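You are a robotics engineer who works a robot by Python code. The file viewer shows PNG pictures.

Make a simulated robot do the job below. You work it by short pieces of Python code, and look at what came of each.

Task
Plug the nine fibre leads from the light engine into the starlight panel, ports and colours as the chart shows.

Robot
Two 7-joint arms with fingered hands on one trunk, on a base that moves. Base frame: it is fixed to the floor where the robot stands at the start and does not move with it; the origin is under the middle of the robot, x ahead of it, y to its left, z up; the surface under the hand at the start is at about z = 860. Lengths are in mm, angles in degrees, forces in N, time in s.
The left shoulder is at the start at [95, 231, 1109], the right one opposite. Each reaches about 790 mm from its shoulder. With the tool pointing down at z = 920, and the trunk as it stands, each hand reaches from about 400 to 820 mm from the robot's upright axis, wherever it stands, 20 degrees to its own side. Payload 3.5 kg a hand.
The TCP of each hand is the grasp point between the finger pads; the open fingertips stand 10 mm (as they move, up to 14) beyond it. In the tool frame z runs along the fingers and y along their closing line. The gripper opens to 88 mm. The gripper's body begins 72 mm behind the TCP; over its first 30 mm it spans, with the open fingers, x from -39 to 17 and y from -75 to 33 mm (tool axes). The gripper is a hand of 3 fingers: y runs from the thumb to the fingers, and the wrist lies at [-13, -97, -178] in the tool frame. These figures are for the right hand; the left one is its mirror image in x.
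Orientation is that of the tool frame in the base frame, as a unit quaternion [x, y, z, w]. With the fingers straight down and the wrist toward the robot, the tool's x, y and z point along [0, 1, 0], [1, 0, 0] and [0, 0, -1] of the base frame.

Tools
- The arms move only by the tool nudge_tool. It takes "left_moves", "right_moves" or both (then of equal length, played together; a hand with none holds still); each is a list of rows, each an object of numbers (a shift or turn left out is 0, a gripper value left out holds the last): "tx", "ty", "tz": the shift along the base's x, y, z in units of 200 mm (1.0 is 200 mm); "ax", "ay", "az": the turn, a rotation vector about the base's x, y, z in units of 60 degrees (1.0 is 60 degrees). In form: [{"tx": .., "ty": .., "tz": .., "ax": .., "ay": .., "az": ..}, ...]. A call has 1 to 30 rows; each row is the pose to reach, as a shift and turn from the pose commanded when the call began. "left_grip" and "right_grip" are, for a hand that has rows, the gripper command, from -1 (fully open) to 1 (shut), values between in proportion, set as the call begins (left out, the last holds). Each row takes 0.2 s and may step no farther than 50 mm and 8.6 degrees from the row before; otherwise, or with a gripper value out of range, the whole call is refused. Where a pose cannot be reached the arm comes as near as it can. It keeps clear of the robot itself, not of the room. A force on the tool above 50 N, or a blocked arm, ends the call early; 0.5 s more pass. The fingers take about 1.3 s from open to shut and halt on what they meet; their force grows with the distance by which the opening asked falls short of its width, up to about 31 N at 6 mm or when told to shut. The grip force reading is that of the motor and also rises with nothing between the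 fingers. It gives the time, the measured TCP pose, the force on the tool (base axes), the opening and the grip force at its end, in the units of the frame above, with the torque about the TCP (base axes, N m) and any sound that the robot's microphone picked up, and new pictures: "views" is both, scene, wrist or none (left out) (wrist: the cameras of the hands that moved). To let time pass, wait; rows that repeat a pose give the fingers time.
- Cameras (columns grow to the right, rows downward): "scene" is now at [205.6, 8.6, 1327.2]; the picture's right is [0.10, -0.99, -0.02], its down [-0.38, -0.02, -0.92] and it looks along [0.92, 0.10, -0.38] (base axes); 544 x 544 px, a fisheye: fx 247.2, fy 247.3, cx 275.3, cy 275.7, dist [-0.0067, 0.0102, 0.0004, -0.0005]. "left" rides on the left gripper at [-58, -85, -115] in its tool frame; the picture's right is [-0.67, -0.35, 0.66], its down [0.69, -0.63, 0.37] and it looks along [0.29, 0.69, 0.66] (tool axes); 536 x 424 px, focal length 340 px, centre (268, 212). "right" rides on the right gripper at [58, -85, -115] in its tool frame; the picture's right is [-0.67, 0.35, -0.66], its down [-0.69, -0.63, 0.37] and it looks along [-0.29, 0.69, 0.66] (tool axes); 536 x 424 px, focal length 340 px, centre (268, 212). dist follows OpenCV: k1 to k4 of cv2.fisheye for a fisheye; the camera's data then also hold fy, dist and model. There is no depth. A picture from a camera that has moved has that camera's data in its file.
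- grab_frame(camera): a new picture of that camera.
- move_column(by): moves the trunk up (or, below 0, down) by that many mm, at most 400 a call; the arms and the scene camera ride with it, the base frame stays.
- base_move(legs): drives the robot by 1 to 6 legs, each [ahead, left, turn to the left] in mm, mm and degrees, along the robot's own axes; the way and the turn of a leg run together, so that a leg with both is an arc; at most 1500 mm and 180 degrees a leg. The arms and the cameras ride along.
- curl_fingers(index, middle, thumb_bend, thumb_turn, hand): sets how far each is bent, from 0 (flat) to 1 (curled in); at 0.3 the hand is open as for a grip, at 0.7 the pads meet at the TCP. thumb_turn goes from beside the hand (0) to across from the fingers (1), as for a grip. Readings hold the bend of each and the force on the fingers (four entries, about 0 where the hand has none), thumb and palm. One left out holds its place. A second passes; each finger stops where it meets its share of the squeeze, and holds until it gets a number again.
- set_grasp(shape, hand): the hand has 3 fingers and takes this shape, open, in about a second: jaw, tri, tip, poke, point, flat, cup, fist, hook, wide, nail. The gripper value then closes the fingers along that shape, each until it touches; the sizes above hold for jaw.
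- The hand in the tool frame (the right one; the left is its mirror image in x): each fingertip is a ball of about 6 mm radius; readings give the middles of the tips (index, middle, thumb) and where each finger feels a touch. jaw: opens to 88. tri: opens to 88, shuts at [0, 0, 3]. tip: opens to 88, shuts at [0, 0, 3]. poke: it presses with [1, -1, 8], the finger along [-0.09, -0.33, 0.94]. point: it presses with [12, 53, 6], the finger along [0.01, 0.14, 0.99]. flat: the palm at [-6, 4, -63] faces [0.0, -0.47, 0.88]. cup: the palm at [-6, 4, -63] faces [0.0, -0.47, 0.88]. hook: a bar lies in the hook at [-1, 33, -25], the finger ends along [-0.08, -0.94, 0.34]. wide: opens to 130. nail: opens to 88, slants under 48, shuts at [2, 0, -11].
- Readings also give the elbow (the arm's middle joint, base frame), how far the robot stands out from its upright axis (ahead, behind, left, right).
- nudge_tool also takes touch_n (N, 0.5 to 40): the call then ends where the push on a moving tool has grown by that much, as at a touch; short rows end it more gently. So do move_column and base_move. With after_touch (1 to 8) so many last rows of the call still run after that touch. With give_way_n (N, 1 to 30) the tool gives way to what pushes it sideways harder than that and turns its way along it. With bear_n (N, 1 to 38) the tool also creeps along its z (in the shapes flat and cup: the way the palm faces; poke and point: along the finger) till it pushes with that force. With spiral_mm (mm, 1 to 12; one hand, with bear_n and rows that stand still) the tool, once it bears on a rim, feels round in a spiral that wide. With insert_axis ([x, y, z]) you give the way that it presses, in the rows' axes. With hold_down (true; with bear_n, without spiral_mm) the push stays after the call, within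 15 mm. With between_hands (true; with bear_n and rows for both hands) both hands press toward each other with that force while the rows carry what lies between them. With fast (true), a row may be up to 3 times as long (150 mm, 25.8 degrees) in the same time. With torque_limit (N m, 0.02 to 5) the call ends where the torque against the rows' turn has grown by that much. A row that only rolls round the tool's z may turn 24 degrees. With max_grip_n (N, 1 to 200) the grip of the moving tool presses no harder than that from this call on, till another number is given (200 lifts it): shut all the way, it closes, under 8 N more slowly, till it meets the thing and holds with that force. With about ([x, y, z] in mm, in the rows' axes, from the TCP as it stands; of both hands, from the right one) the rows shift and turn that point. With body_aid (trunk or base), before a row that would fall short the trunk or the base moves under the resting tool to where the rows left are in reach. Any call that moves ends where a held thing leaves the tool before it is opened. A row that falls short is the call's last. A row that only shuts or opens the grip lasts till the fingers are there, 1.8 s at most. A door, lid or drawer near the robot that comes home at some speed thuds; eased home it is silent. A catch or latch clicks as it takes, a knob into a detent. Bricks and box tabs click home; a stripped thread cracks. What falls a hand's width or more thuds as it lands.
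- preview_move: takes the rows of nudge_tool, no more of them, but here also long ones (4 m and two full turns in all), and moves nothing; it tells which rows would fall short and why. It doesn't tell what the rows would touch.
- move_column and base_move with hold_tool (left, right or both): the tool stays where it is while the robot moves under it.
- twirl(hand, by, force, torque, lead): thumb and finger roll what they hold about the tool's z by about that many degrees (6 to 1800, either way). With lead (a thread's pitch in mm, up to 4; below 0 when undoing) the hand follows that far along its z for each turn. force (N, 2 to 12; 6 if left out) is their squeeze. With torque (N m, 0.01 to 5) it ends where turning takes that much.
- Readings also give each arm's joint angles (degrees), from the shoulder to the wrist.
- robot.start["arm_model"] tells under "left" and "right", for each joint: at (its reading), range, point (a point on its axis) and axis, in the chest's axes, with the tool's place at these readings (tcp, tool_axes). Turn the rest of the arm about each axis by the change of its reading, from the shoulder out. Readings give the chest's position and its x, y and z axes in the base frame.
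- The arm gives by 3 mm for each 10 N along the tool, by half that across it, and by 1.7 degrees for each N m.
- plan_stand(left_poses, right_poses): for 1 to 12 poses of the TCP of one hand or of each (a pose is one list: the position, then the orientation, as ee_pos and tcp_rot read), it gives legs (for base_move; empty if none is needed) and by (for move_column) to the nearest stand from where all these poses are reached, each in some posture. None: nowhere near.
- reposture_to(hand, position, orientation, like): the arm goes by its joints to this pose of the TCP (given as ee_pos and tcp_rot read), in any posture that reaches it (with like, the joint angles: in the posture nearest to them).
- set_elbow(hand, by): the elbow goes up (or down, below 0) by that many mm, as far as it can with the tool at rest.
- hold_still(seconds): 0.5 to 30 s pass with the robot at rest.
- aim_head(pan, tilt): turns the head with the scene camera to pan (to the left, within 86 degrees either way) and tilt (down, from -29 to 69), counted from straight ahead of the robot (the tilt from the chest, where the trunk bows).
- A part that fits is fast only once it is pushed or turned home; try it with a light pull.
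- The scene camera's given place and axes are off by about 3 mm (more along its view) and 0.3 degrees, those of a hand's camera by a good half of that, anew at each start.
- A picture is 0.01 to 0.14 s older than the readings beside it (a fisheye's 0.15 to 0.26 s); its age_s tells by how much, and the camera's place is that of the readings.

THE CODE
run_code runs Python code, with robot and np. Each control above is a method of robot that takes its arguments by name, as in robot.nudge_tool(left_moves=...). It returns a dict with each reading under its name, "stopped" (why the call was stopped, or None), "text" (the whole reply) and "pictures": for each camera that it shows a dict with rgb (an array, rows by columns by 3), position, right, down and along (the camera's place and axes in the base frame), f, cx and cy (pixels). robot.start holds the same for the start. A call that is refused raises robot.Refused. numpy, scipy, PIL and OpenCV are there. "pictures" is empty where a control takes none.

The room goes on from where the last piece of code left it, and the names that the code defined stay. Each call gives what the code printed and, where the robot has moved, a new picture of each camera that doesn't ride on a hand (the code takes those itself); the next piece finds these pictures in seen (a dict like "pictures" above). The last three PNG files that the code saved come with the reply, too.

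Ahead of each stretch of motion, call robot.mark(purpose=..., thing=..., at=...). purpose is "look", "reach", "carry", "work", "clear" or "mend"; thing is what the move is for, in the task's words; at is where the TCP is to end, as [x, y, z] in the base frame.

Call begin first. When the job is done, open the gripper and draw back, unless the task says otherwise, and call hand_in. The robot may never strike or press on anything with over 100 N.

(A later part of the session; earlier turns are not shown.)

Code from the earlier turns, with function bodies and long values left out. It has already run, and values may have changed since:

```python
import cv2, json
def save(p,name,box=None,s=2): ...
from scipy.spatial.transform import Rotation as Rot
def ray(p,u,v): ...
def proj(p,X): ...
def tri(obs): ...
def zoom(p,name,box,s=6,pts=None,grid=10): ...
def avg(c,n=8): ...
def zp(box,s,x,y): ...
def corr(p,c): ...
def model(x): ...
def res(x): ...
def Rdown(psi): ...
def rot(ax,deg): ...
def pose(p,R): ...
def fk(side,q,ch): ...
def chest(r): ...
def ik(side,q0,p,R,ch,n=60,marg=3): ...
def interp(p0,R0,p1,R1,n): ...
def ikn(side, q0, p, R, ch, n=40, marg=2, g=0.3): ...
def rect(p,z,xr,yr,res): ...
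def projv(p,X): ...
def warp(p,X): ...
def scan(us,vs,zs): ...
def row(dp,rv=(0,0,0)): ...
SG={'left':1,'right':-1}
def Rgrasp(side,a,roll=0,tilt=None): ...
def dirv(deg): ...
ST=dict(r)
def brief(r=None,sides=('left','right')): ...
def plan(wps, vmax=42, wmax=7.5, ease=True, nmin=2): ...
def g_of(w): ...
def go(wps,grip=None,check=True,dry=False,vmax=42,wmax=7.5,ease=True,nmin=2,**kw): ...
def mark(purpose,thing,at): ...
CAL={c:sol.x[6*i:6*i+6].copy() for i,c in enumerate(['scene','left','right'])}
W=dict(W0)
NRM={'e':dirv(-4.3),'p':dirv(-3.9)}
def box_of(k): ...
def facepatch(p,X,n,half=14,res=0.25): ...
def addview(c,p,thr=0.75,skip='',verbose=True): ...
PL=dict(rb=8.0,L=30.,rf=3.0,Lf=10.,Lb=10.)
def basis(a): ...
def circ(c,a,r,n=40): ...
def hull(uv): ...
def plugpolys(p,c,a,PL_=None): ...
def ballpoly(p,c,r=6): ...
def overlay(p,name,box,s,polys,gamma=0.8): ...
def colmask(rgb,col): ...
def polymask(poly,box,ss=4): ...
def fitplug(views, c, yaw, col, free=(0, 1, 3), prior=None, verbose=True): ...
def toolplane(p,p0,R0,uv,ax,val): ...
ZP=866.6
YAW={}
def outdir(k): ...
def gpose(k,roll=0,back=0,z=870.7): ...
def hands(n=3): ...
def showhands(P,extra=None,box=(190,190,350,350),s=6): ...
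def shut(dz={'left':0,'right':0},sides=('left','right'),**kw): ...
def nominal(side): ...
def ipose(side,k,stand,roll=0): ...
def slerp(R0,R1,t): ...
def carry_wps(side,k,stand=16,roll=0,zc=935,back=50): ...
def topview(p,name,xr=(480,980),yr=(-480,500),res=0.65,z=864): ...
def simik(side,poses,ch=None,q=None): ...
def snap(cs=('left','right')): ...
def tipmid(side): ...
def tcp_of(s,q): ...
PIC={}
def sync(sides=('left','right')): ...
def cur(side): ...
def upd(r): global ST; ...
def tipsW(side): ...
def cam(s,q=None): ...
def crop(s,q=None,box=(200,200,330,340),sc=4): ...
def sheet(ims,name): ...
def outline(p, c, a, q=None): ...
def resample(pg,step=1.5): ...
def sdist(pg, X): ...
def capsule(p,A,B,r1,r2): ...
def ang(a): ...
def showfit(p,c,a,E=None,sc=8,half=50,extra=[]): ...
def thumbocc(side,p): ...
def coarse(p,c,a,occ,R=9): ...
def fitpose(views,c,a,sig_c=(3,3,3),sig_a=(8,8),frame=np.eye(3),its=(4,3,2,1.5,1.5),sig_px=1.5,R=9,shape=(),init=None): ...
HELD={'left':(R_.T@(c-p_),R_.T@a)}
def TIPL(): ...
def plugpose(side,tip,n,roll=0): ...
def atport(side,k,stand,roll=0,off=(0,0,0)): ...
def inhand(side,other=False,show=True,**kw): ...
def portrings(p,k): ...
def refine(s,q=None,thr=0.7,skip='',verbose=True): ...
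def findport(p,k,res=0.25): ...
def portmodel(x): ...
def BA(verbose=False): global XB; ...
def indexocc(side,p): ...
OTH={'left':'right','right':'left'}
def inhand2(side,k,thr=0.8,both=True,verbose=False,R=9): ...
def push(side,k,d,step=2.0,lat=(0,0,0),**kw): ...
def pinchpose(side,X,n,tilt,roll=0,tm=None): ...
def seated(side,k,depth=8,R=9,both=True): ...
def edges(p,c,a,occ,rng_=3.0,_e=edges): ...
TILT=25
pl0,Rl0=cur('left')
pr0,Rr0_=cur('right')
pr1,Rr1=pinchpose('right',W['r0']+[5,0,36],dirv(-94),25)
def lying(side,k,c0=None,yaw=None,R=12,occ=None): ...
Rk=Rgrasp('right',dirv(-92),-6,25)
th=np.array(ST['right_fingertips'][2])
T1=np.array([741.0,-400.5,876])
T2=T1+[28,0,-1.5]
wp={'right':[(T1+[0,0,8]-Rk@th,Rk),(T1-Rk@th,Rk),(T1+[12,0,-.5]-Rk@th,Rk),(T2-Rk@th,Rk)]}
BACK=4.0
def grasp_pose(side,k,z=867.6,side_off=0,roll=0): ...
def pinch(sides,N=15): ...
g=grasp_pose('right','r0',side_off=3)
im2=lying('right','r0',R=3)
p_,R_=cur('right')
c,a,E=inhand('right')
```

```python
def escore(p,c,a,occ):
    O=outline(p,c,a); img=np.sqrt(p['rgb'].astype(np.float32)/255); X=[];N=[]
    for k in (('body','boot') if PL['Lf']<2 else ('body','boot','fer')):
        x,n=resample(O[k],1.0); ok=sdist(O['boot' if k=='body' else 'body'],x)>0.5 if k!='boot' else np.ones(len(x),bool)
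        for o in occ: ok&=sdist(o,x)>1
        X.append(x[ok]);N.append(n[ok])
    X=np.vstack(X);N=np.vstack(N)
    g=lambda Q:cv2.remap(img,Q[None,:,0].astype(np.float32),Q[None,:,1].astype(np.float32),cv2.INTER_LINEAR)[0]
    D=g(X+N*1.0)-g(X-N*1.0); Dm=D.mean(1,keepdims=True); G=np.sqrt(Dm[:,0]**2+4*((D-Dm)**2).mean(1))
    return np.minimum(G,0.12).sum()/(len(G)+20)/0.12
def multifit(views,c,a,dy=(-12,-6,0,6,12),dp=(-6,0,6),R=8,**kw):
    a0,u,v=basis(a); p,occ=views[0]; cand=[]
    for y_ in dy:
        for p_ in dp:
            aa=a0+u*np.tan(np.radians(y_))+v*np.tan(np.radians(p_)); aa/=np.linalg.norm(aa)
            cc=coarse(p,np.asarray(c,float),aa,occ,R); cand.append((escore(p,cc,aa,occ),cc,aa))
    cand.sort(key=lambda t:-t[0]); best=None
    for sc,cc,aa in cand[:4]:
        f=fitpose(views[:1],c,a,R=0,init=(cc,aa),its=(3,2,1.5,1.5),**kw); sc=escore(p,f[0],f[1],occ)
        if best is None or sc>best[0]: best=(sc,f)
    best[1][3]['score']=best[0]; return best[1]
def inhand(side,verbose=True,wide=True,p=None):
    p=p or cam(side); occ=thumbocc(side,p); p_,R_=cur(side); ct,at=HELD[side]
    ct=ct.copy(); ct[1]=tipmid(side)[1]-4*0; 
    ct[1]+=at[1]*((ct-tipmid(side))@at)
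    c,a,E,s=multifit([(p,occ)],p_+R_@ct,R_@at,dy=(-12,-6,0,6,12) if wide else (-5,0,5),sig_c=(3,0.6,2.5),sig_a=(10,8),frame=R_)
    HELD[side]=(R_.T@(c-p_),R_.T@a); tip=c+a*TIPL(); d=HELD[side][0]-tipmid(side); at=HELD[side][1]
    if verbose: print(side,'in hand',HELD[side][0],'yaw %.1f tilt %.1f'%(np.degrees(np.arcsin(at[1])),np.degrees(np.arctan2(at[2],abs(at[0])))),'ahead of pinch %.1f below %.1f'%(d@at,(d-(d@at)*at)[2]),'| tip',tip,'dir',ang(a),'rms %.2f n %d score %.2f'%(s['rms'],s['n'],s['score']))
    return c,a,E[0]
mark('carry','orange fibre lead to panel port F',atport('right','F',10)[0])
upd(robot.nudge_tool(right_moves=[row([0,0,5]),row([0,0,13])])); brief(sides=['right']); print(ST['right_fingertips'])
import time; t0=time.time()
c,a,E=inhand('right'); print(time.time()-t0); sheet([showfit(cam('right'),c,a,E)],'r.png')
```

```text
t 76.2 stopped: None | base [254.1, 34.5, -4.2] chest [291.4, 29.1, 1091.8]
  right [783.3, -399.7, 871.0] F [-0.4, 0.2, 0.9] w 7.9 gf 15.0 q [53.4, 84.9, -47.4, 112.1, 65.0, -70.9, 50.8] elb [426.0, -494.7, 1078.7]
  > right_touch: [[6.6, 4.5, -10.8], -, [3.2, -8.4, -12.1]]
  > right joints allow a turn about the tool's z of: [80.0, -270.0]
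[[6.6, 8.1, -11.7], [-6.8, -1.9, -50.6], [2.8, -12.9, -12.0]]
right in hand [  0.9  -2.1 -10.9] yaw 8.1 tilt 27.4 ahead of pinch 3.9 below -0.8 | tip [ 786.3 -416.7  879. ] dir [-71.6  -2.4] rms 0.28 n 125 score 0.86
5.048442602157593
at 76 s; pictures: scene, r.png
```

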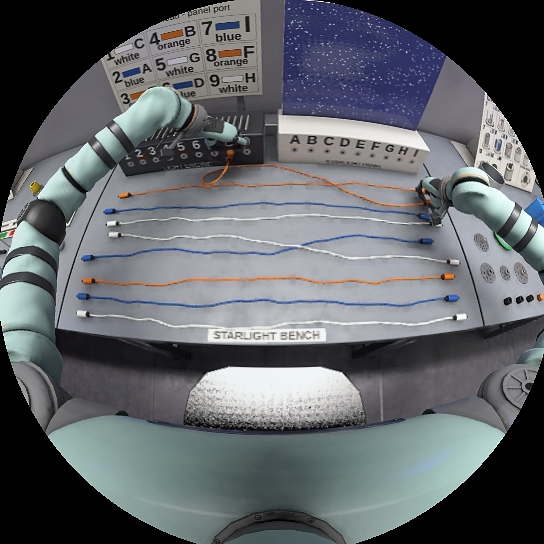

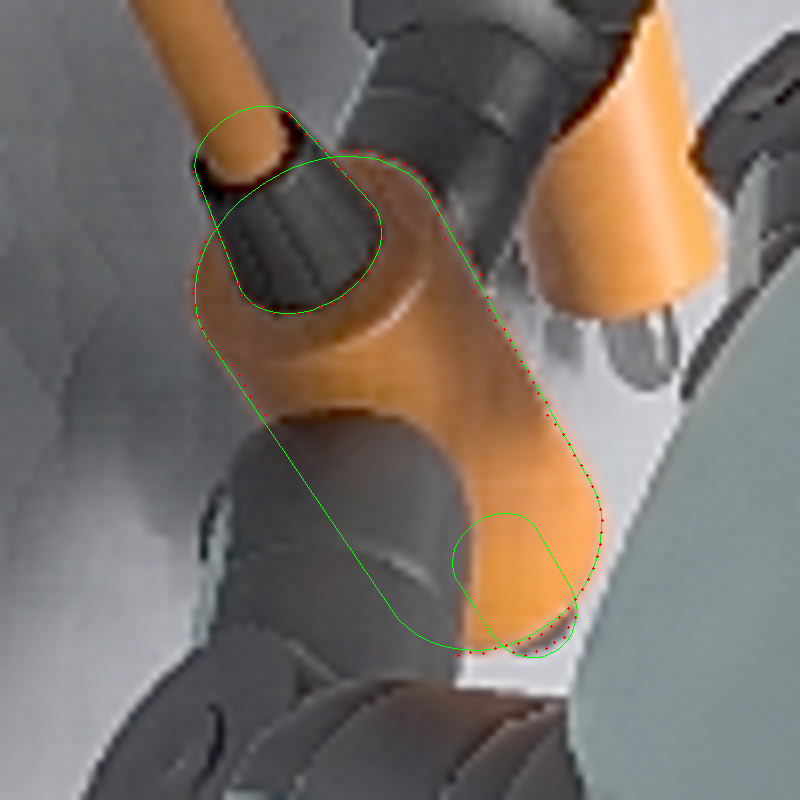

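```python
def carry_wps(side,k,stand=9,roll=0,lift=60,back=45):
    p0,R0=cur(side); p1,R1=atport(side,k,stand,roll); n=NRM[box_of(k)]
    m=(p0+p1)/2; m-=n*max(0,(m-p1)@n+back); m[2]=max(p0[2],p1[2]-30)+lift
    u=p0*.88+m*.12; u[2]=p0[2]+lift*0.45
    q=p1-n*22+(m-p1)*np.array([0,0.10,0])+[0,0,10]
    return [(u,slerp(R0,R1,.08)),(m,slerp(R0,R1,.58)),(q,slerp(R0,R1,.96)),(p1,R1)]
go({'right':carry_wps('right','F',lift=50)},vmax=26,wmax=6); brief(sides=['right']); print(ST['right_fingertips'])
def inhand2(side,k,both=True,wide=False):
    p,o1=refine(side,thr=0.8,verbose=False); occ=thumbocc(side,p); p_,R_=cur(side)
    c,a,E=inhand(side,wide=wide,p=p); c1=c+a*TIPL(); E=[E]
    po,o2=refine(OTH[side],thr=0.8,verbose=False); uv=proj(po,c); vis=both and 12<uv[0]<524 and 12<uv[1]<412
    if vis:
        c,a,E,s=fitpose([(p,occ),(po,indexocc(side,po))],c,a,sig_c=(3,0.8,3),frame=R_,R=0,its=(2.5,2,2,1.5,1.5))
    HELD[side]=(R_.T@(c-p_),R_.T@a); tip=c+a*TIPL(); n=NRM[box_of(k)]; t=np.array([-n[1],n[0],0]); d=tip-W[k]; d1=c1-W[k]
    print('   tip-port (ax,left,up)',np.array([d@n,d@t,d[2]]),'own only',np.array([d1@n,d1@t,d1[2]]),'ang',ang(a)-ang(n),'ports',''.join(o1),'/',''.join(o2))
    ims=[showfit(p,c,a,E[0],sc=6,half=62,extra=portrings(p,k))]
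    if vis: ims.append(showfit(po,c,a,E[1],sc=12,half=31,extra=portrings(po,k)))
    sheet(ims,side[0]+'.png'); return c,a
addview('right',PIC['right'],thr=0.82,skip='8F')
c,a=inhand2('right','F',wide=True)
```

```text
t 79.8 stopped: None | base [254.1, 34.5, -4.2] chest [291.9, 29.2, 1091.8]
  right [888.3, -261.8, 896.5] F [-0.8, 0.0, 0.5] w 7.4 gf 15.3 q [66.4, 62.0, -43.0, 81.2, 113.5, -64.6, -49.9] elb [528.0, -435.4, 1033.1]
  > right_touch: [[2.9, 4.9, -10.3], -, [3.4, -8.7, -10.8]]
  > right joints allow a turn about the tool's z of: [220.0, -200.0]
[[3.2, 8.1, -10.8], [-6.8, -1.9, -50.6], [4.7, -11.8, -11.8]]
right A 0.94 [-0.  -0.1  1.2]; right B 0.95 [-0.  -0.2  1.2]; right C 0.93 [-0.  -0.4  1.1]; right G 0.84 [-0.  -0.2  1. ]; right ABCG
right in hand [ 1.1 -1.6 -9.3] yaw -1.1 tilt 26.5 ahead of pinch 3.4 below 0.5 | tip [ 904.9 -269.5  905.9] dir [-13.3   1. ] rms 0.35 n 123 score 0.84
   tip-port (ax,left,up) [-6.  -3.4  1. ] own only [-6.4 -2.7  0.8] ang [-11.1   2. ] ports ABCG / 79ABCDEF
at 80 s; pictures: scene, r.png
```

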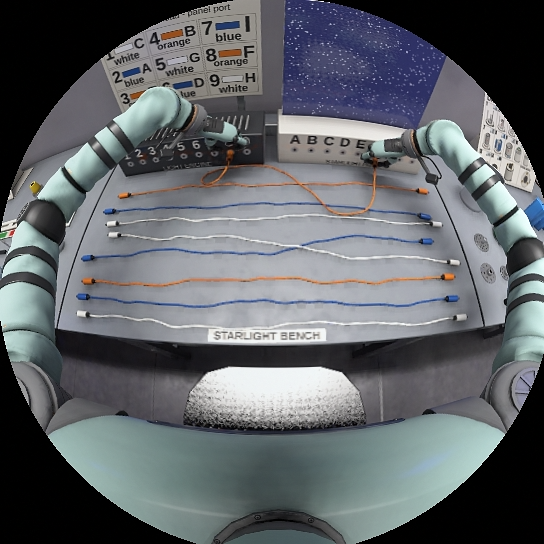

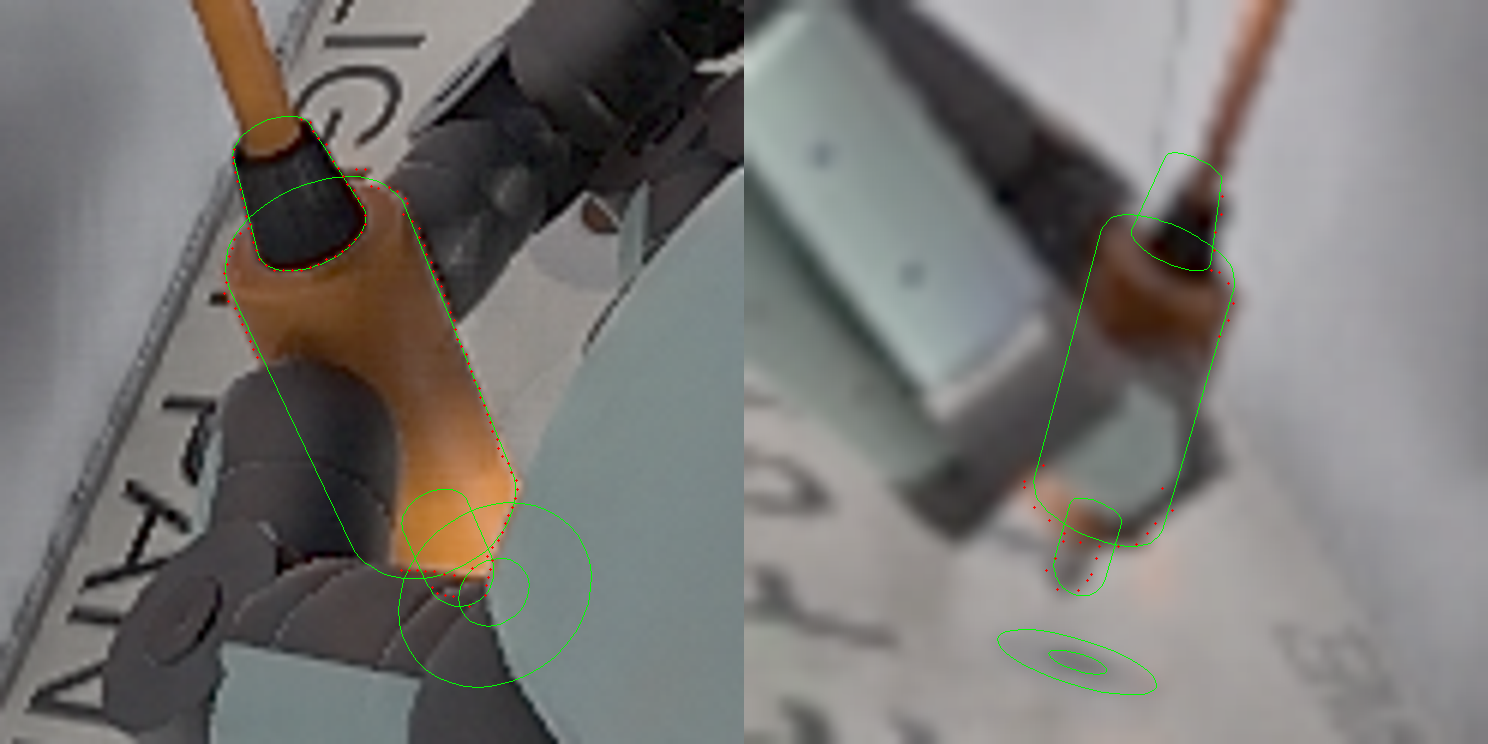

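```python
def thumbocc(side,p):
    p0,R0=tcp_of(side,PIC[side]); t=np.array(ST[side+'_fingertips'][2])
    ip=t+[0,-18,-7]; Wd=lambda v:p0+R0@v
    m=lambda P:(np.array(P,float) if side=='left' else np.array([[535-x,y] for x,y in P],float))
    v=302+max(0,-t[1]-12)*1.6
    return [capsule(p,Wd(t),Wd(ip),6.5,7),hull(m([(150,200),(200,222),(228,258),(244,285),(251,312),(150,400)])),hull(m([(230,v+2),(300,v),(300,400),(230,400)]))]
def coarse(p,c,a,occ,R=9):
    O=outline(p,c,a); uv0=proj(p,c); X=[];N=[]
    for k in ('body','boot'):
        x,n=resample(O[k],2.0); ok=sdist(O['boot' if k=='body' else 'fer'],x)>0; X.append(x[ok]); N.append(n[ok])
    X=np.vstack(X);N=np.vstack(N)
    if '_img' not in p: p['_img']=cv2.GaussianBlur(np.sqrt(p['rgb'].astype(np.float32)/255),(0,0),0.8)
    m=np.ones(p['rgb'].shape[:2],np.uint8)
    for o in occ: cv2.fillPoly(m,[np.round(o).astype(np.int32)],0)
    m=cv2.erode(m,np.ones((3,3),np.uint8))
    S_=np.array([(du,dv) for du in range(-R,R+1) for dv in range(-R,R+1)],float); Y=X[None]+S_[:,None]
    g=lambda I,Q,f=cv2.INTER_LINEAR:cv2.remap(I,Q[...,0].astype(np.float32),Q[...,1].astype(np.float32),f)
    ok=g(m,Y,cv2.INTER_NEAREST)>0; D=g(p['_img'],Y+N*1.2)-g(p['_img'],Y-N*1.2); Dm=D.mean(2,keepdims=True); G=np.sqrt(Dm[...,0]**2+4*((D-Dm)**2).mean(2))
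    sc=(np.minimum(G,0.12)*ok).sum(1)/(ok.sum(1)+15)*np.exp(-.02*(S_**2).sum(1)/R**2)
    return p['position']+ray(p,*(uv0+S_[sc.argmax()]))*np.linalg.norm(c-p['position'])
def fitpose(views,c,a,sig_c=(3,3,3),sig_a=(8,8),frame=np.eye(3),its=(4,3,2,1.5,1.5),sig_px=1.5,R=9,shape=(),init=None):
    c0=np.array(c,float); a0,u,v=basis(a); sp=np.broadcast_to(sig_px,(2,))
    def un(x):
        w=a0+u*np.tan(np.radians(x[3]))+v*np.tan(np.radians(x[4])); return c0+frame@x[:3],w/np.linalg.norm(w)
    x=np.zeros(5); sg=np.r_[sig_c,sig_a]
    if init is not None: x[:5]=np.r_[frame.T@(init[0]-c0),np.degrees(np.arctan2(init[1]@u,init[1]@a0)),np.degrees(np.arctan2(init[1]@v,init[1]@a0))]
    if R: x[:3]=frame.T@(coarse(views[0][0],*un(x),views[0][1],R)-c0)
    for rg in its:
        cc,aa=un(x); E=[edges(p,cc,aa,occ,rg) for p,occ in views]
        G=[{k:(np.array([t[1] for t in e if t[0]==k]),np.array([t[2] for t in e if t[0]==k])) for k in ('body','fer','boot')} for e in E]
        def res(x):
            cc,aa=un(x); r=[np.zeros(1)];w=[np.zeros(1)]
            for j,((p,occ),g) in enumerate(zip(views,G)):
                O=outline(p,cc,aa)
                for k in O:
                    if len(g[k][0]): r.append(sdist(O[k],g[k][0])); w.append(g[k][1]/sp[j])
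            return np.concatenate(r),np.concatenate(w)
        r,w=res(x); J=np.array([(res(x+e_*.05)[0]-r)/.05 for e_ in np.eye(5)]).T; x0=x.copy(); r0=r
        for _ in range(3):
            r=r0+J@(x-x0); ww=w**2/(1+(r/(rg*0.35))**2)
            H=J.T@(J*ww[:,None])+np.diag(1/sg**2); x=x-np.linalg.solve(H,J.T@(ww*r)+x/sg**2)
    cc,aa=un(x); return cc,aa,E,dict(sd=np.sqrt(np.diag(np.linalg.inv(H))),rms=np.sqrt((ww*r*r).sum()/(ww.sum()+1e-9)),n=len(r),pri=((x/sg)**2).sum())
def held(side,k=None,both=True,show=True):
    p,o1=refine(side,thr=0.8,verbose=False) if k else (cam(side),{}); views=[(p,thumbocc(side,p))]; p_,R_=cur(side); ct,at=HELD[side]
    f=np.array(ST[side+'_fingertips']); tm=(f[0]+f[2])/2; l=f[0]-f[2]; l/=np.linalg.norm(l)
    ap=at-(at@l)*l; ap/=np.linalg.norm(ap); c0=p_+R_@(tm+ap*np.clip((ct-tm)@at,-3,8)); a0,u,v=basis(R_@ap); o2={}
    if k and both:
        po,o2=refine(OTH[side],thr=0.8,verbose=False); uv=proj(po,c0)
        if 14<uv[0]<522 and 14<uv[1]<410 and (c0-po['position'])@po['along']>0: views.append((po,indexocc(side,po)))
    cand=[]
    for y_ in (-6,-2,2,6):
        for p2 in (-10,-5,0,5,10):
            aa=a0+u*np.tan(np.radians(y_))+v*np.tan(np.radians(p2)); aa/=np.linalg.norm(aa); cc=coarse(p,c0,aa,views[0][1],8)
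            cand.append((escore(p,cc,aa,views[0][1]),cc,aa))
    cand.sort(key=lambda t:-t[0]); best=None
    for sc,cc,aa in cand[:5]:
        F=fitpose(views,c0,a0,sig_c=(3,0.8,1.1),sig_a=(3,8),frame=np.array([a0,u,v]).T,R=0,init=(cc,aa),its=(3.5,2.5,2,1.5,1.5),sig_px=(2.5,1.2))
        scs=[escore(q,F[0],F[1],oc) for q,oc in views]; sc=sum(scs)-0.004*F[3]['pri']
        if best is None or sc>best[0]: best=(sc,F,scs)
    c,a,E,s=best[1]; HELD[side]=(R_.T@(c-p_),R_.T@a); d=HELD[side][0]-tm; at=HELD[side][1]; tip=c+a*TIPL()
    txt='%s in hand: yaw %.1f (tips %.1f) tilt %.1f ahead %.1f below %.1f rms %.2f score %s'%(side,np.degrees(np.arcsin(at[1])),np.degrees(np.arcsin(ap[1])),np.degrees(np.arctan2(at[2],abs(at[0]))),d@at,(d-(d@at)*at)[2],s['rms'],np.round(np.array(best[2])*100))
    if k:
        n=NRM[box_of(k)]; t=np.array([-n[1],n[0],0]); d=tip-W[k]; txt+=' | tip-port (ax,left,up) %s ang %s ports %s/%s'%(np.array([d@n,d@t,d[2]]),ang(a)-ang(n),''.join(o1),''.join(o2))
    print(txt)
    ims=[showfit(p,c,a,E[0],sc=5,half=58,extra=portrings(p,k) if k else [])]
    if len(views)>1: ims.append(showfit(po,c,a,E[1],sc=10,half=29,extra=portrings(po,k)))
    if show: sheet(ims,side[0]+'.png')
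    return c,a
t0=time.time(); c,a=held('right','F'); print(time.time()-t0)
```

```text
right in hand: yaw -5.8 (tips -5.1) tilt 23.7 ahead 4.4 below 0.7 rms 0.34 score [85. 68.] | tip-port (ax,left,up) [-5.9 -5.   2. ] ang [-14.    3.9] ports ABCG/79ABCDEF
2.7072107791900635
at 80 s; pictures: r.png
```

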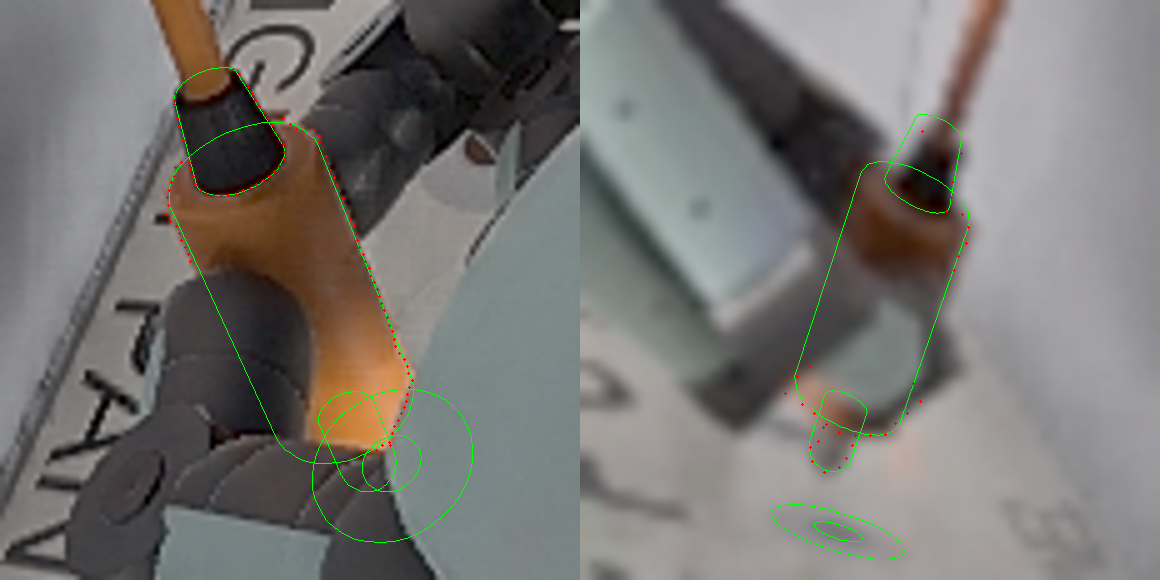

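```python
mark('work','orange plug into panel port F',atport('right','F',-9)[0])
go({'right':[atport('right','F',3.5)]},vmax=6,wmax=5); brief(sides=['right']); print(ST['right_fingertips'])
c,a=held('right','F')
```

```text
t 81.1 stopped: None | base [254.1, 34.5, -4.2] chest [293.7, 28.2, 1091.3]
  right [888.8, -262.0, 896.8] F [-0.3, -1.1, -0.6] w 7.6 gf 15.0 q [70.5, 56.7, -42.0, 67.8, 129.3, -82.1, -63.8] elb [548.3, -414.4, 1034.3]
  > right_touch: [[1.9, 5.8, -10.1], -, [2.5, -9.3, -11.5]]
  > right joints allow a turn about the tool's z of: [50.0, -170.0]
[[3.2, 8.1, -10.8], [-6.8, -1.9, -50.6], [3.3, -12.4, -12.5]]
right in hand: yaw -2.8 (tips -2.2) tilt 22.2 ahead 4.6 below 0.0 rms 0.38 score [83. 66.] | tip-port (ax,left,up) [-4.6  2.2  0.3] ang [3.1 1.3] ports G/79ABCDEF
at 81 s; pictures: scene, r.png
```

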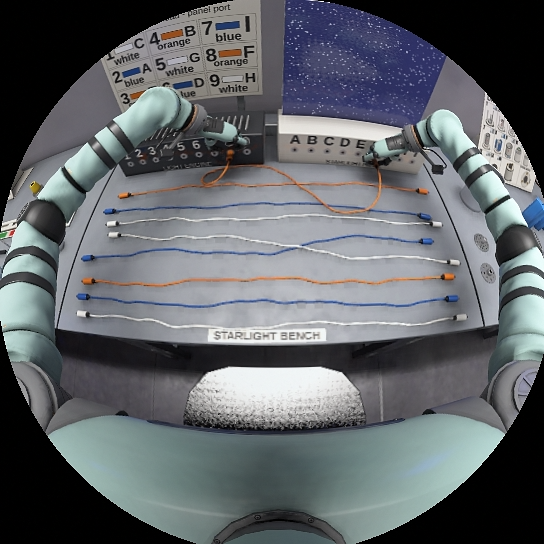

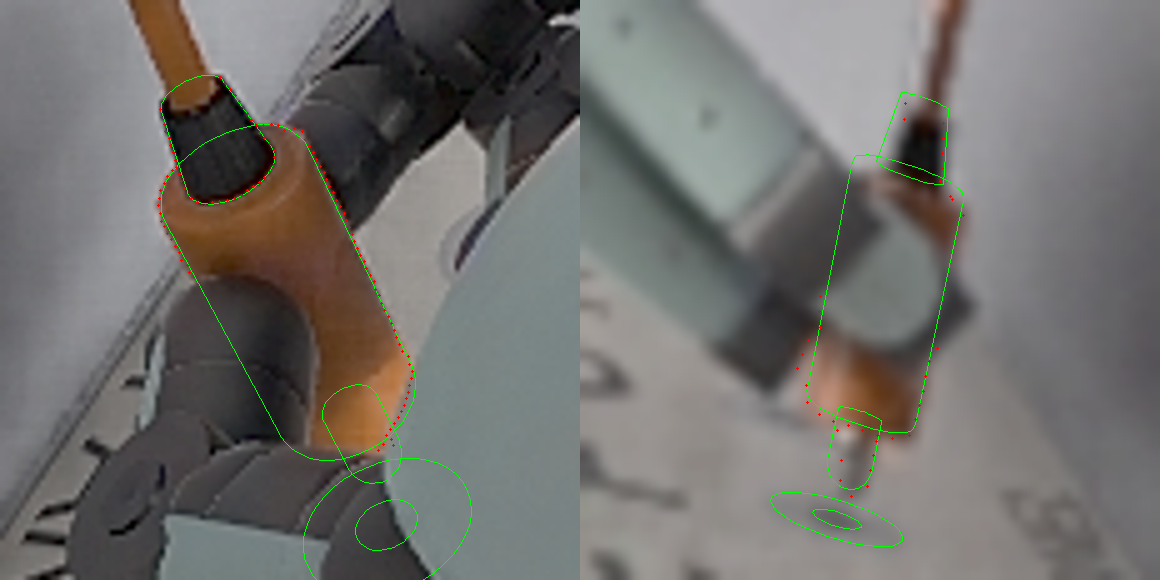

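```python
AIM={'left':(0.2,0.8),'right':(0.0,0.3)}
def insert(side,k,roll=None,over=7.0,touch=17,N=20,start=2.5):
    n=NRM[box_of(k)]; t=np.array([-n[1],n[0],0]); p0,R0=cur(side)
    if roll is None:
        y=R0[:,1]; roll=np.degrees(np.arcsin(y[2]))
    off=AIM[side][0]*t+[0,0,AIM[side][1]]
    p1,R1=atport(side,k,start,roll,off); rv=Rot.from_matrix(R1@R0.T).as_rotvec(); d=p1-p0
    m=max(1,int(np.ceil(max(np.linalg.norm(d)/3.5,np.degrees(np.linalg.norm(rv))/3))))
    rows=[row(d*(i+1)/m-n*(d@n)*((i+1)/m-((i+1)/m)**2)*0.8,rv*(i+1)/m) for i in range(m)]
    L=start+PL['Lf']+over; K=int(np.ceil(L/2.0))
    rows+=[row(d+n*L*(i+1)/K,rv) for i in range(K)]
    upd(robot.nudge_tool(**{side+'_moves':rows},touch_n=touch,max_grip_n=N)); brief(sides=[side])
    return 'snap' in ST['text']
print(Rgrasp('right',dirv(0),10)[:,1], atport('right','F',0,10)[1][:,1], atport('left','8',0,10)[1][:,1],Rgrasp('left',dirv(0),10)[:,1])
```

```text
[-0.   1.   0.2] [0.  1.  0.2] [-0.2 -1.   0.2] [ 0.  -1.   0.2]
at 81 s; pictures: none, as the robot has not moved
```

```python
p0=cur('right')[0]
ok=insert('right','F'); print(ok,cur('right')[0]-p0,ST['right_finger forces'],ST['right_fingertips'])
c,a=seated('right','F',8)
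```

```text
t 83.8 stopped: None | base [254.0, 34.5, -4.2] chest [290.6, 29.5, 1091.1]
  right [903.0, -265.2, 897.4] F [-16.0, 3.7, -2.7] w 8.1 gf 20.3 q [73.3, 53.8, -42.9, 61.5, 128.2, -82.9, -62.8] elb [559.0, -399.7, 1039.0]
  > right_touch: [[2.2, 4.8, -9.7], -, [3.4, -8.2, -11.4]]
  > right joints allow a turn about the tool's z of: [50.0, -50.0]
  > heard: snap
True [16.4 -2.5  1.2] [20.1, 0.0, 0.0, 0.0, 17.8, 0.0] [[3.2, 8.1, -10.8], [-6.8, -1.9, -50.6], [4.5, -12.3, -11.8]]
F front face - port (ax,left,up) [ 0.6 -0.3  0. ] ang [-0.2 -0.8] rms 0.32 n 150
at 84 s; pictures: scene, r.png
```

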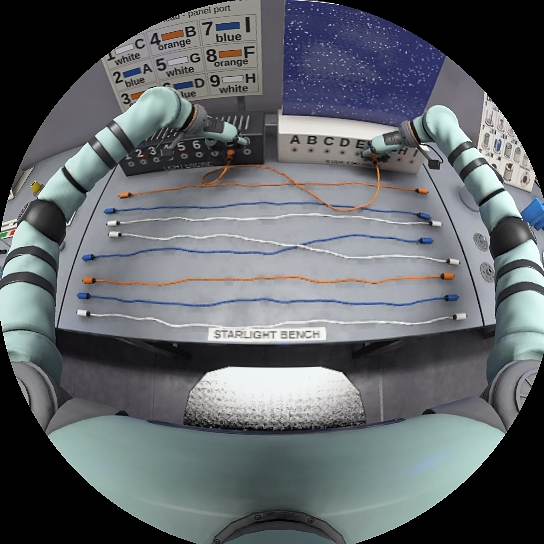

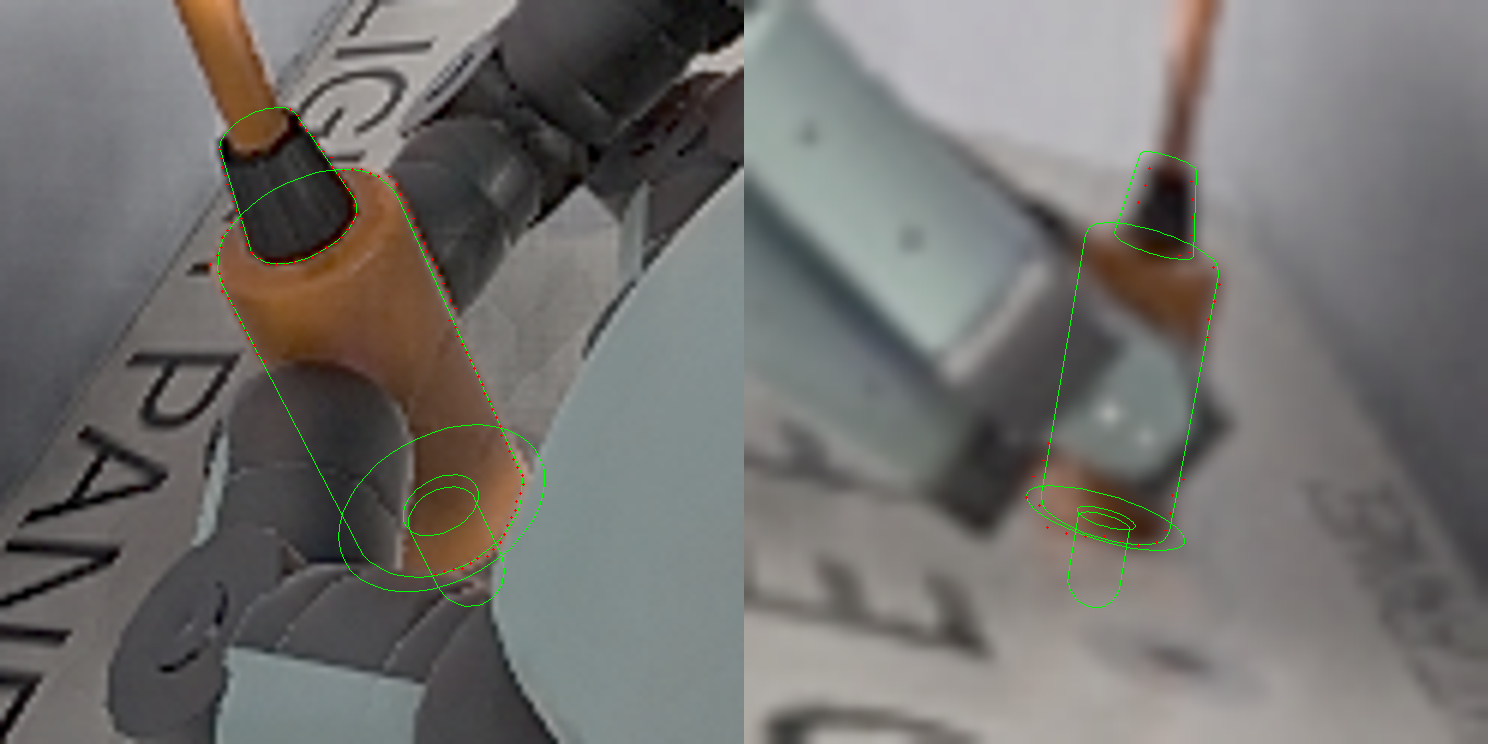

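```python
AIM['right']=(0.2,0.0)
def pull(side,k,extra=1.7):
    n=NRM[box_of(k)]; F=-np.array(ST[side+'_ft_force'])@n; d=max(F,0)*0.5+extra; p0=cur(side)[0]
    upd(robot.nudge_tool(**{side+'_moves':[row(-n*v) for v in (d*.5,d*.85,d,d,d)]}))
    f=np.array(ST[side+'_mean force'])@n; print('pull',side,k,'%.1f N'%f,'moved %.1f'%((cur(side)[0]-p0)@n), ST.get('heard',''))
    return f
pull('right','F'); c,a=seated('right','F',9)
```

```text
pull right F 5.2 N moved -4.2 
F front face - port (ax,left,up) [ 0.1  0.1 -0.1] ang [ 0.8 -0.5] rms 0.35 n 137
at 85 s; pictures: scene, r.png
```

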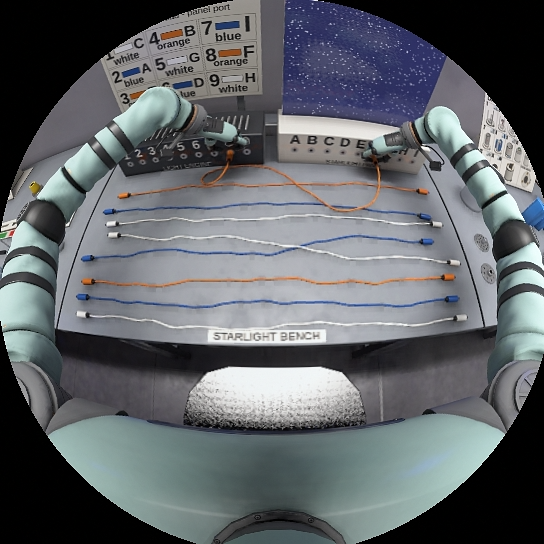

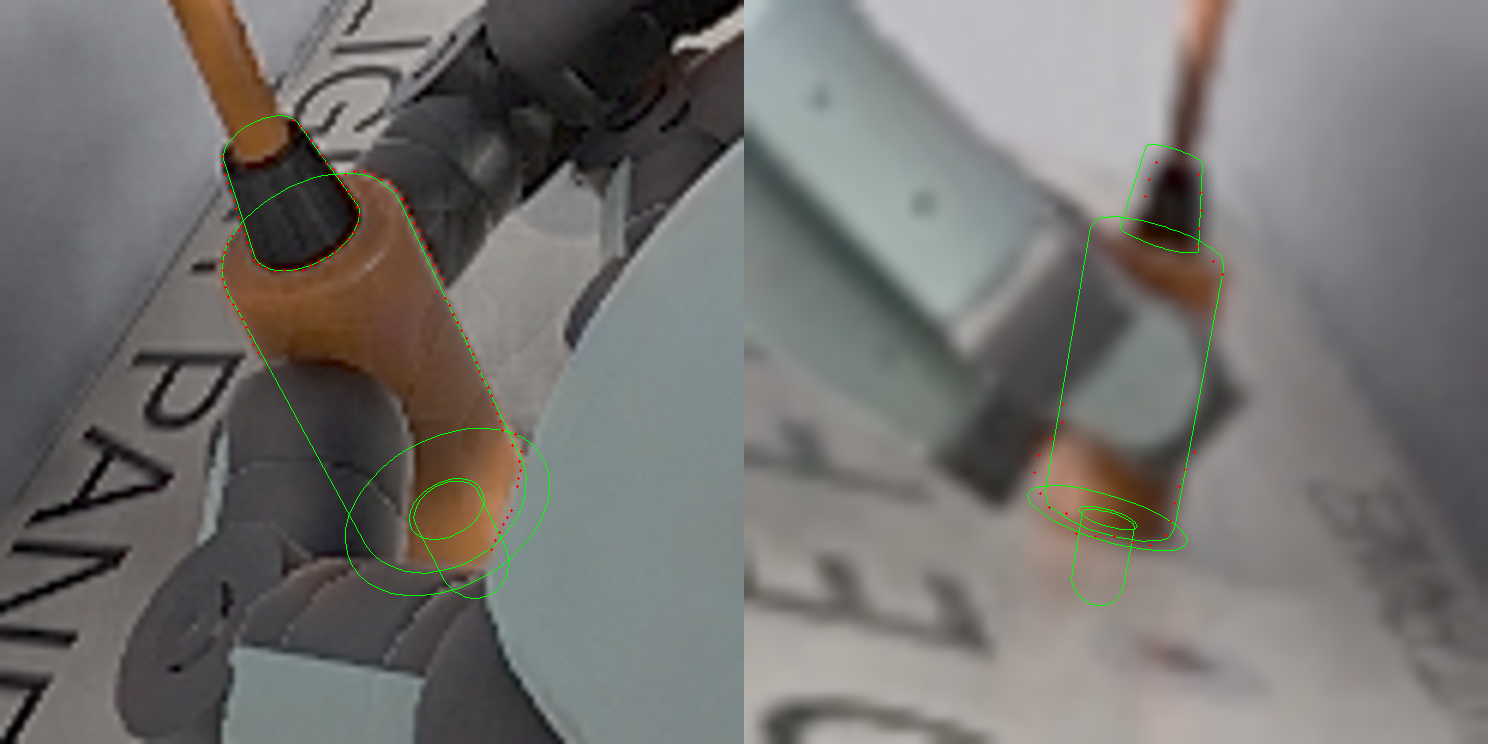

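```python
ps=corr(avg('scene',6),CAL['scene'])
for k,v in dict(l1=(872.8,380,88),r1=(829,-404,-93),l2=(826,412,86),l3=(780,388,86),l4=(747,371,82),l5=(691,438,88),l6=(631,417,86),l7=(594,423,86),l8=(555,413,86),r4=(672,-342,-92),r5=(616,-402,-97),r6=(582,-367,-93),r7=(533,-359,-92),r8=(490,-368,-93)).items():
    W[k]=np.array([v[0],v[1],ZP],float); YAW[k]=v[2]
def to_lead(kl,kr,name,opening=22,hover=32,inport=('left','right'),rel=None,**kw):
    wp={}
    for s,k in (('left',kl),('right',kr)):
        p0,R0=cur(s); p1,R1=grasp_pose(s,k); p1=p1+[0,0,hover]; n=dirv(-4.4); up=-R0[:,2]-(-R0[:,2]@n)*n; up/=np.linalg.norm(up)
        m=(p0+p1)/2; m-=n*max(0,(m-W['A'])@n+75); m[2]=max(935,p0[2])
        if s in inport: w=[(p0+up*2,R0),(p0+up*26-n*10,slerp(R0,R1,.03))]
        else: w=[(p0*.9+m*.1,slerp(R0,R1,.05)),(p0*.65+m*.35,slerp(R0,R1,.18))]
        wp[s]=w+[(m,slerp(R0,R1,.55)),(p1,R1)]
    mark('reach',name,wp['left'][-1][0])
    go(wp,grip=opening,**kw); brief()
    sheet([lying('left',kl),lying('right',kr)],'l.png')
to_lead('l1','r1','second orange fibre lead',inport=('right',))
```

```text
t 91.5 stopped: None | base [254.1, 34.5, -4.2] chest [293.2, 29.8, 1091.4]
  left [872.1, 381.3, 891.1] F [0.7, -0.1, -0.3] w 22.2 gf 0.0 q [72.7, 79.3, -63.5, 103.5, 71.3, -86.3, 69.6] elb [547.0, 501.5, 1099.6]
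  right [828.8, -407.0, 892.8] F [-0.4, -0.2, 0.5] w 21.9 gf 0.2 q [66.0, 76.2, -53.3, 100.0, 69.8, -85.2, 60.9] elb [480.9, -471.8, 1078.0]
  > left joints allow a turn about the tool's z of: [130.0, -70.0]
  > right joints allow a turn about the tool's z of: [70.0, -120.0]
l1 [872.1 376.7 866.6] [87.  0.] rms 0.20 n 149
r1 [ 830.4 -407.6  866.6] [-96.    0.1] rms 0.29 n 143
at 91 s; pictures: scene, l.png
```

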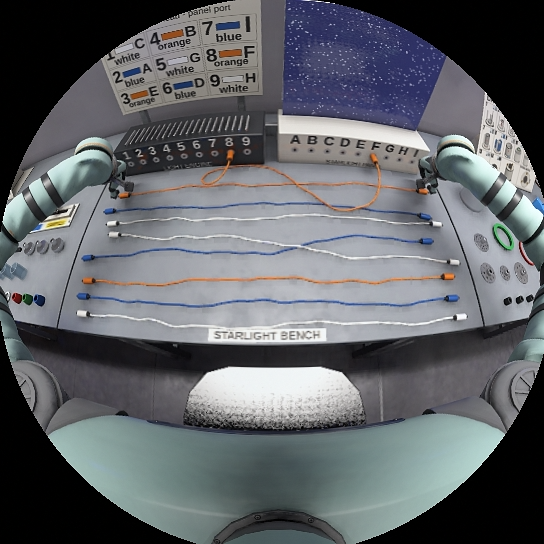

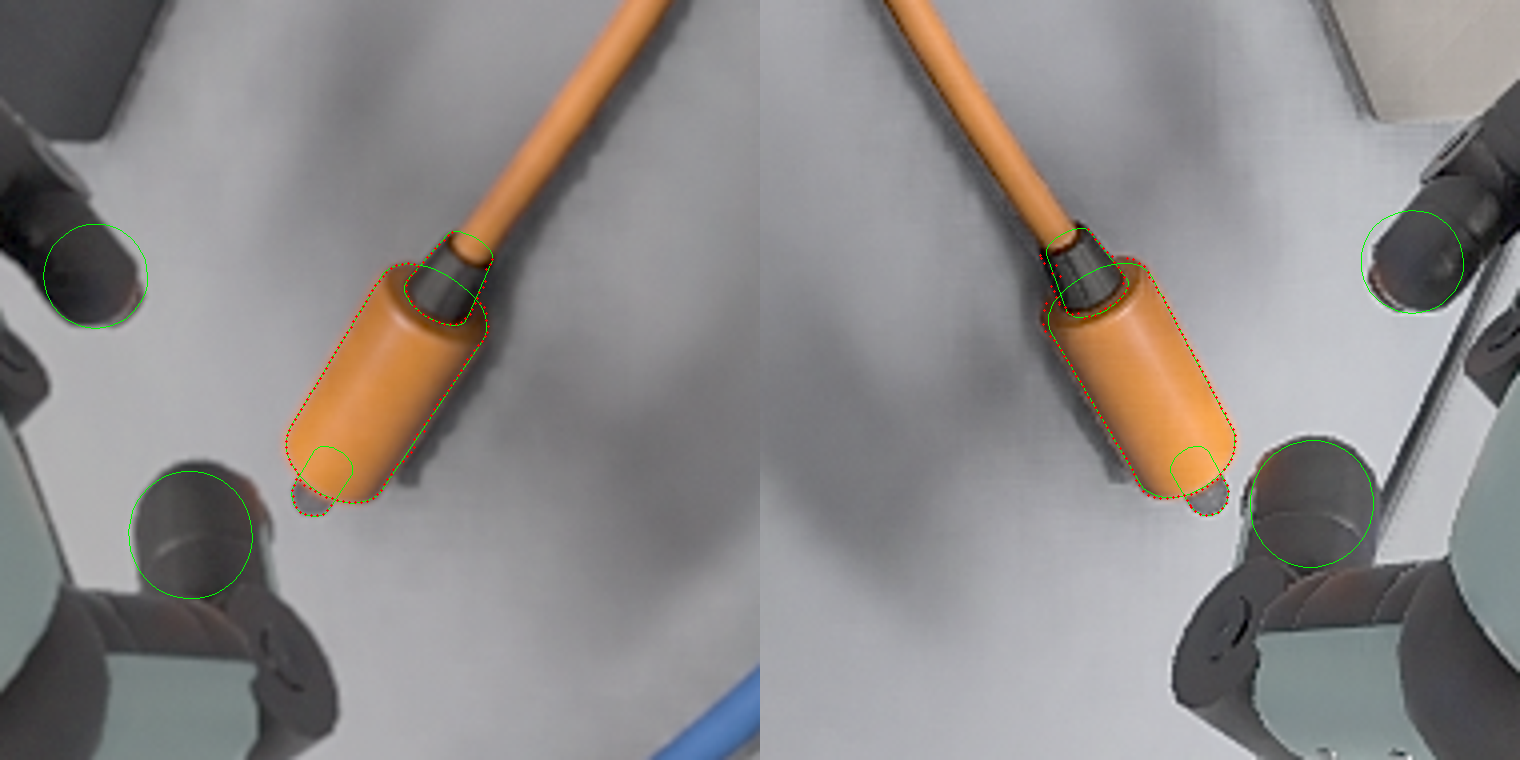

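```python
def grip_lead(kl,kr,name,sweep=(0,0),N=14,off=(0,0)):
    wp={}
    for s,k,sw,of in (('left',kl,sweep[0],off[0]),('right',kr,sweep[1],off[1])):
        p1,R1=grasp_pose(s,k,side_off=of); y=R1[:,1]*[1,1,0]
        if sw:
            wp[s]=[(p1+y*(5.5-of)+[0,0,15],R1),(p1+y*(6.0-of)+[0,0,7.8],R1),(p1+y*(sw+3.5-of)+[0,0,6.0],R1),(p1+y*(sw+3.5-of),R1)]
            W[k]=W[k]+y*sw
        else: wp[s]=[(p1+[0,0,15],R1),(p1+[0,0,8],R1),(p1+[0,0,3],R1),(p1,R1)]
    if not any(sweep): wp={s:[wp[s][0],wp[s][-1]] for s in wp}
    mark('reach',name,wp['left'][-1][0])
    go(wp,vmax=10); brief()
    for s in SG: print(s,tipsW(s)[[0,2]].ravel())
def pinch2(kl,kr,N=14):
    a={}
    for s in SG: a[s+'_moves']=[row([0,0,0])]*3; a[s+'_grip']=1
    upd(robot.nudge_tool(**a,max_grip_n=N,bear_n=2.0,insert_axis=[0,0,-1])); brief()
    for s,k in (('left',kl),('right',kr)):
        p_,R_=cur(s); HELD[s]=(R_.T@(W[k]-p_),R_.T@dirv(YAW[k])); print(s,tipsW(s)[[0,2]].ravel(),ST[s+'_fingertips'])
        held(s)
grip_lead('l1','r1','second orange fibre lead',off=(2.5,0))
pinch2('l1','r1')
```

```text
t 92.7 stopped: None | base [254.1, 34.5, -4.2] chest [292.8, 29.3, 1089.3]
  left [874.1, 376.1, 858.9] F [0.4, -0.7, 0.5] w 22.2 gf 0.1 q [69.6, 76.9, -64.2, 102.3, 66.1, -83.0, 70.8] elb [552.5, 499.4, 1081.7]
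  right [830.4, -409.8, 859.0] F [0.6, -0.8, 1.4] w 22.3 gf 0.1 q [65.0, 73.9, -56.7, 97.9, 65.1, -83.6, 65.5] elb [483.8, -471.5, 1060.7]
  > right_touch: [[5.2, 13.9, -3.9], -, -]
  > left joints allow a turn about the tool's z of: [130.0, -70.0]
  > right joints allow a turn about the tool's z of: [80.0, -110.0]
left [891.4 370.9 866.  856.1 373.8 868.3]
right [ 848.1 -405.   865.6  812.8 -400.7  868.3]
t 95.2 stopped: None | base [254.1, 34.5, -4.2] chest [292.5, 29.4, 1089.3]
  left [874.4, 376.1, 858.4] F [1.2, -0.3, 2.3] w 8.8 gf 14.1 q [69.5, 76.8, -64.2, 102.2, 66.0, -82.9, 70.8] elb [554.4, 498.5, 1080.3]
  right [830.2, -410.2, 859.1] F [-0.2, 1.0, 2.1] w 9.0 gf 6.7 q [65.0, 73.9, -56.6, 97.8, 65.2, -83.4, 65.3] elb [483.8, -471.5, 1060.7]
  > left_mean force: [0.26, 0.16, 2.7]
  > left_touch: [[-2.9, 4.9, -8.8], -, [-1.9, -7.9, -11.5]]
  > right_mean force: [0.64, -0.41, 2.93]
  > right_touch: [[3.1, 5.1, -9.4], -, [2.4, -8.0, -10.7]]
  > left joints allow a turn about the tool's z of: [130.0, -70.0]
  > right joints allow a turn about the tool's z of: [80.0, -110.0]
left [882.5 370.9 866.3 861.4 371.5 867.5] [[-2.6, 8.8, -10.2], [8.0, -2.4, -48.5], [-2.3, -12.3, -11.5]]
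left in hand: yaw -0.3 (tips -0.7) tilt 23.2 ahead 5.0 below -0.2 rms 0.35 score [70.]
right [ 839.5 -404.3  865.   818.  -401.6  868.3] [[3.0, 8.5, -9.5], [-7.4, -1.5, -49.0], [2.0, -13.1, -12.7]]
right in hand: yaw -2.3 (tips -1.2) tilt 22.5 ahead 2.0 below -0.8 rms 0.30 score [82.]
at 95 s; pictures: scene, l.png, r.png
```

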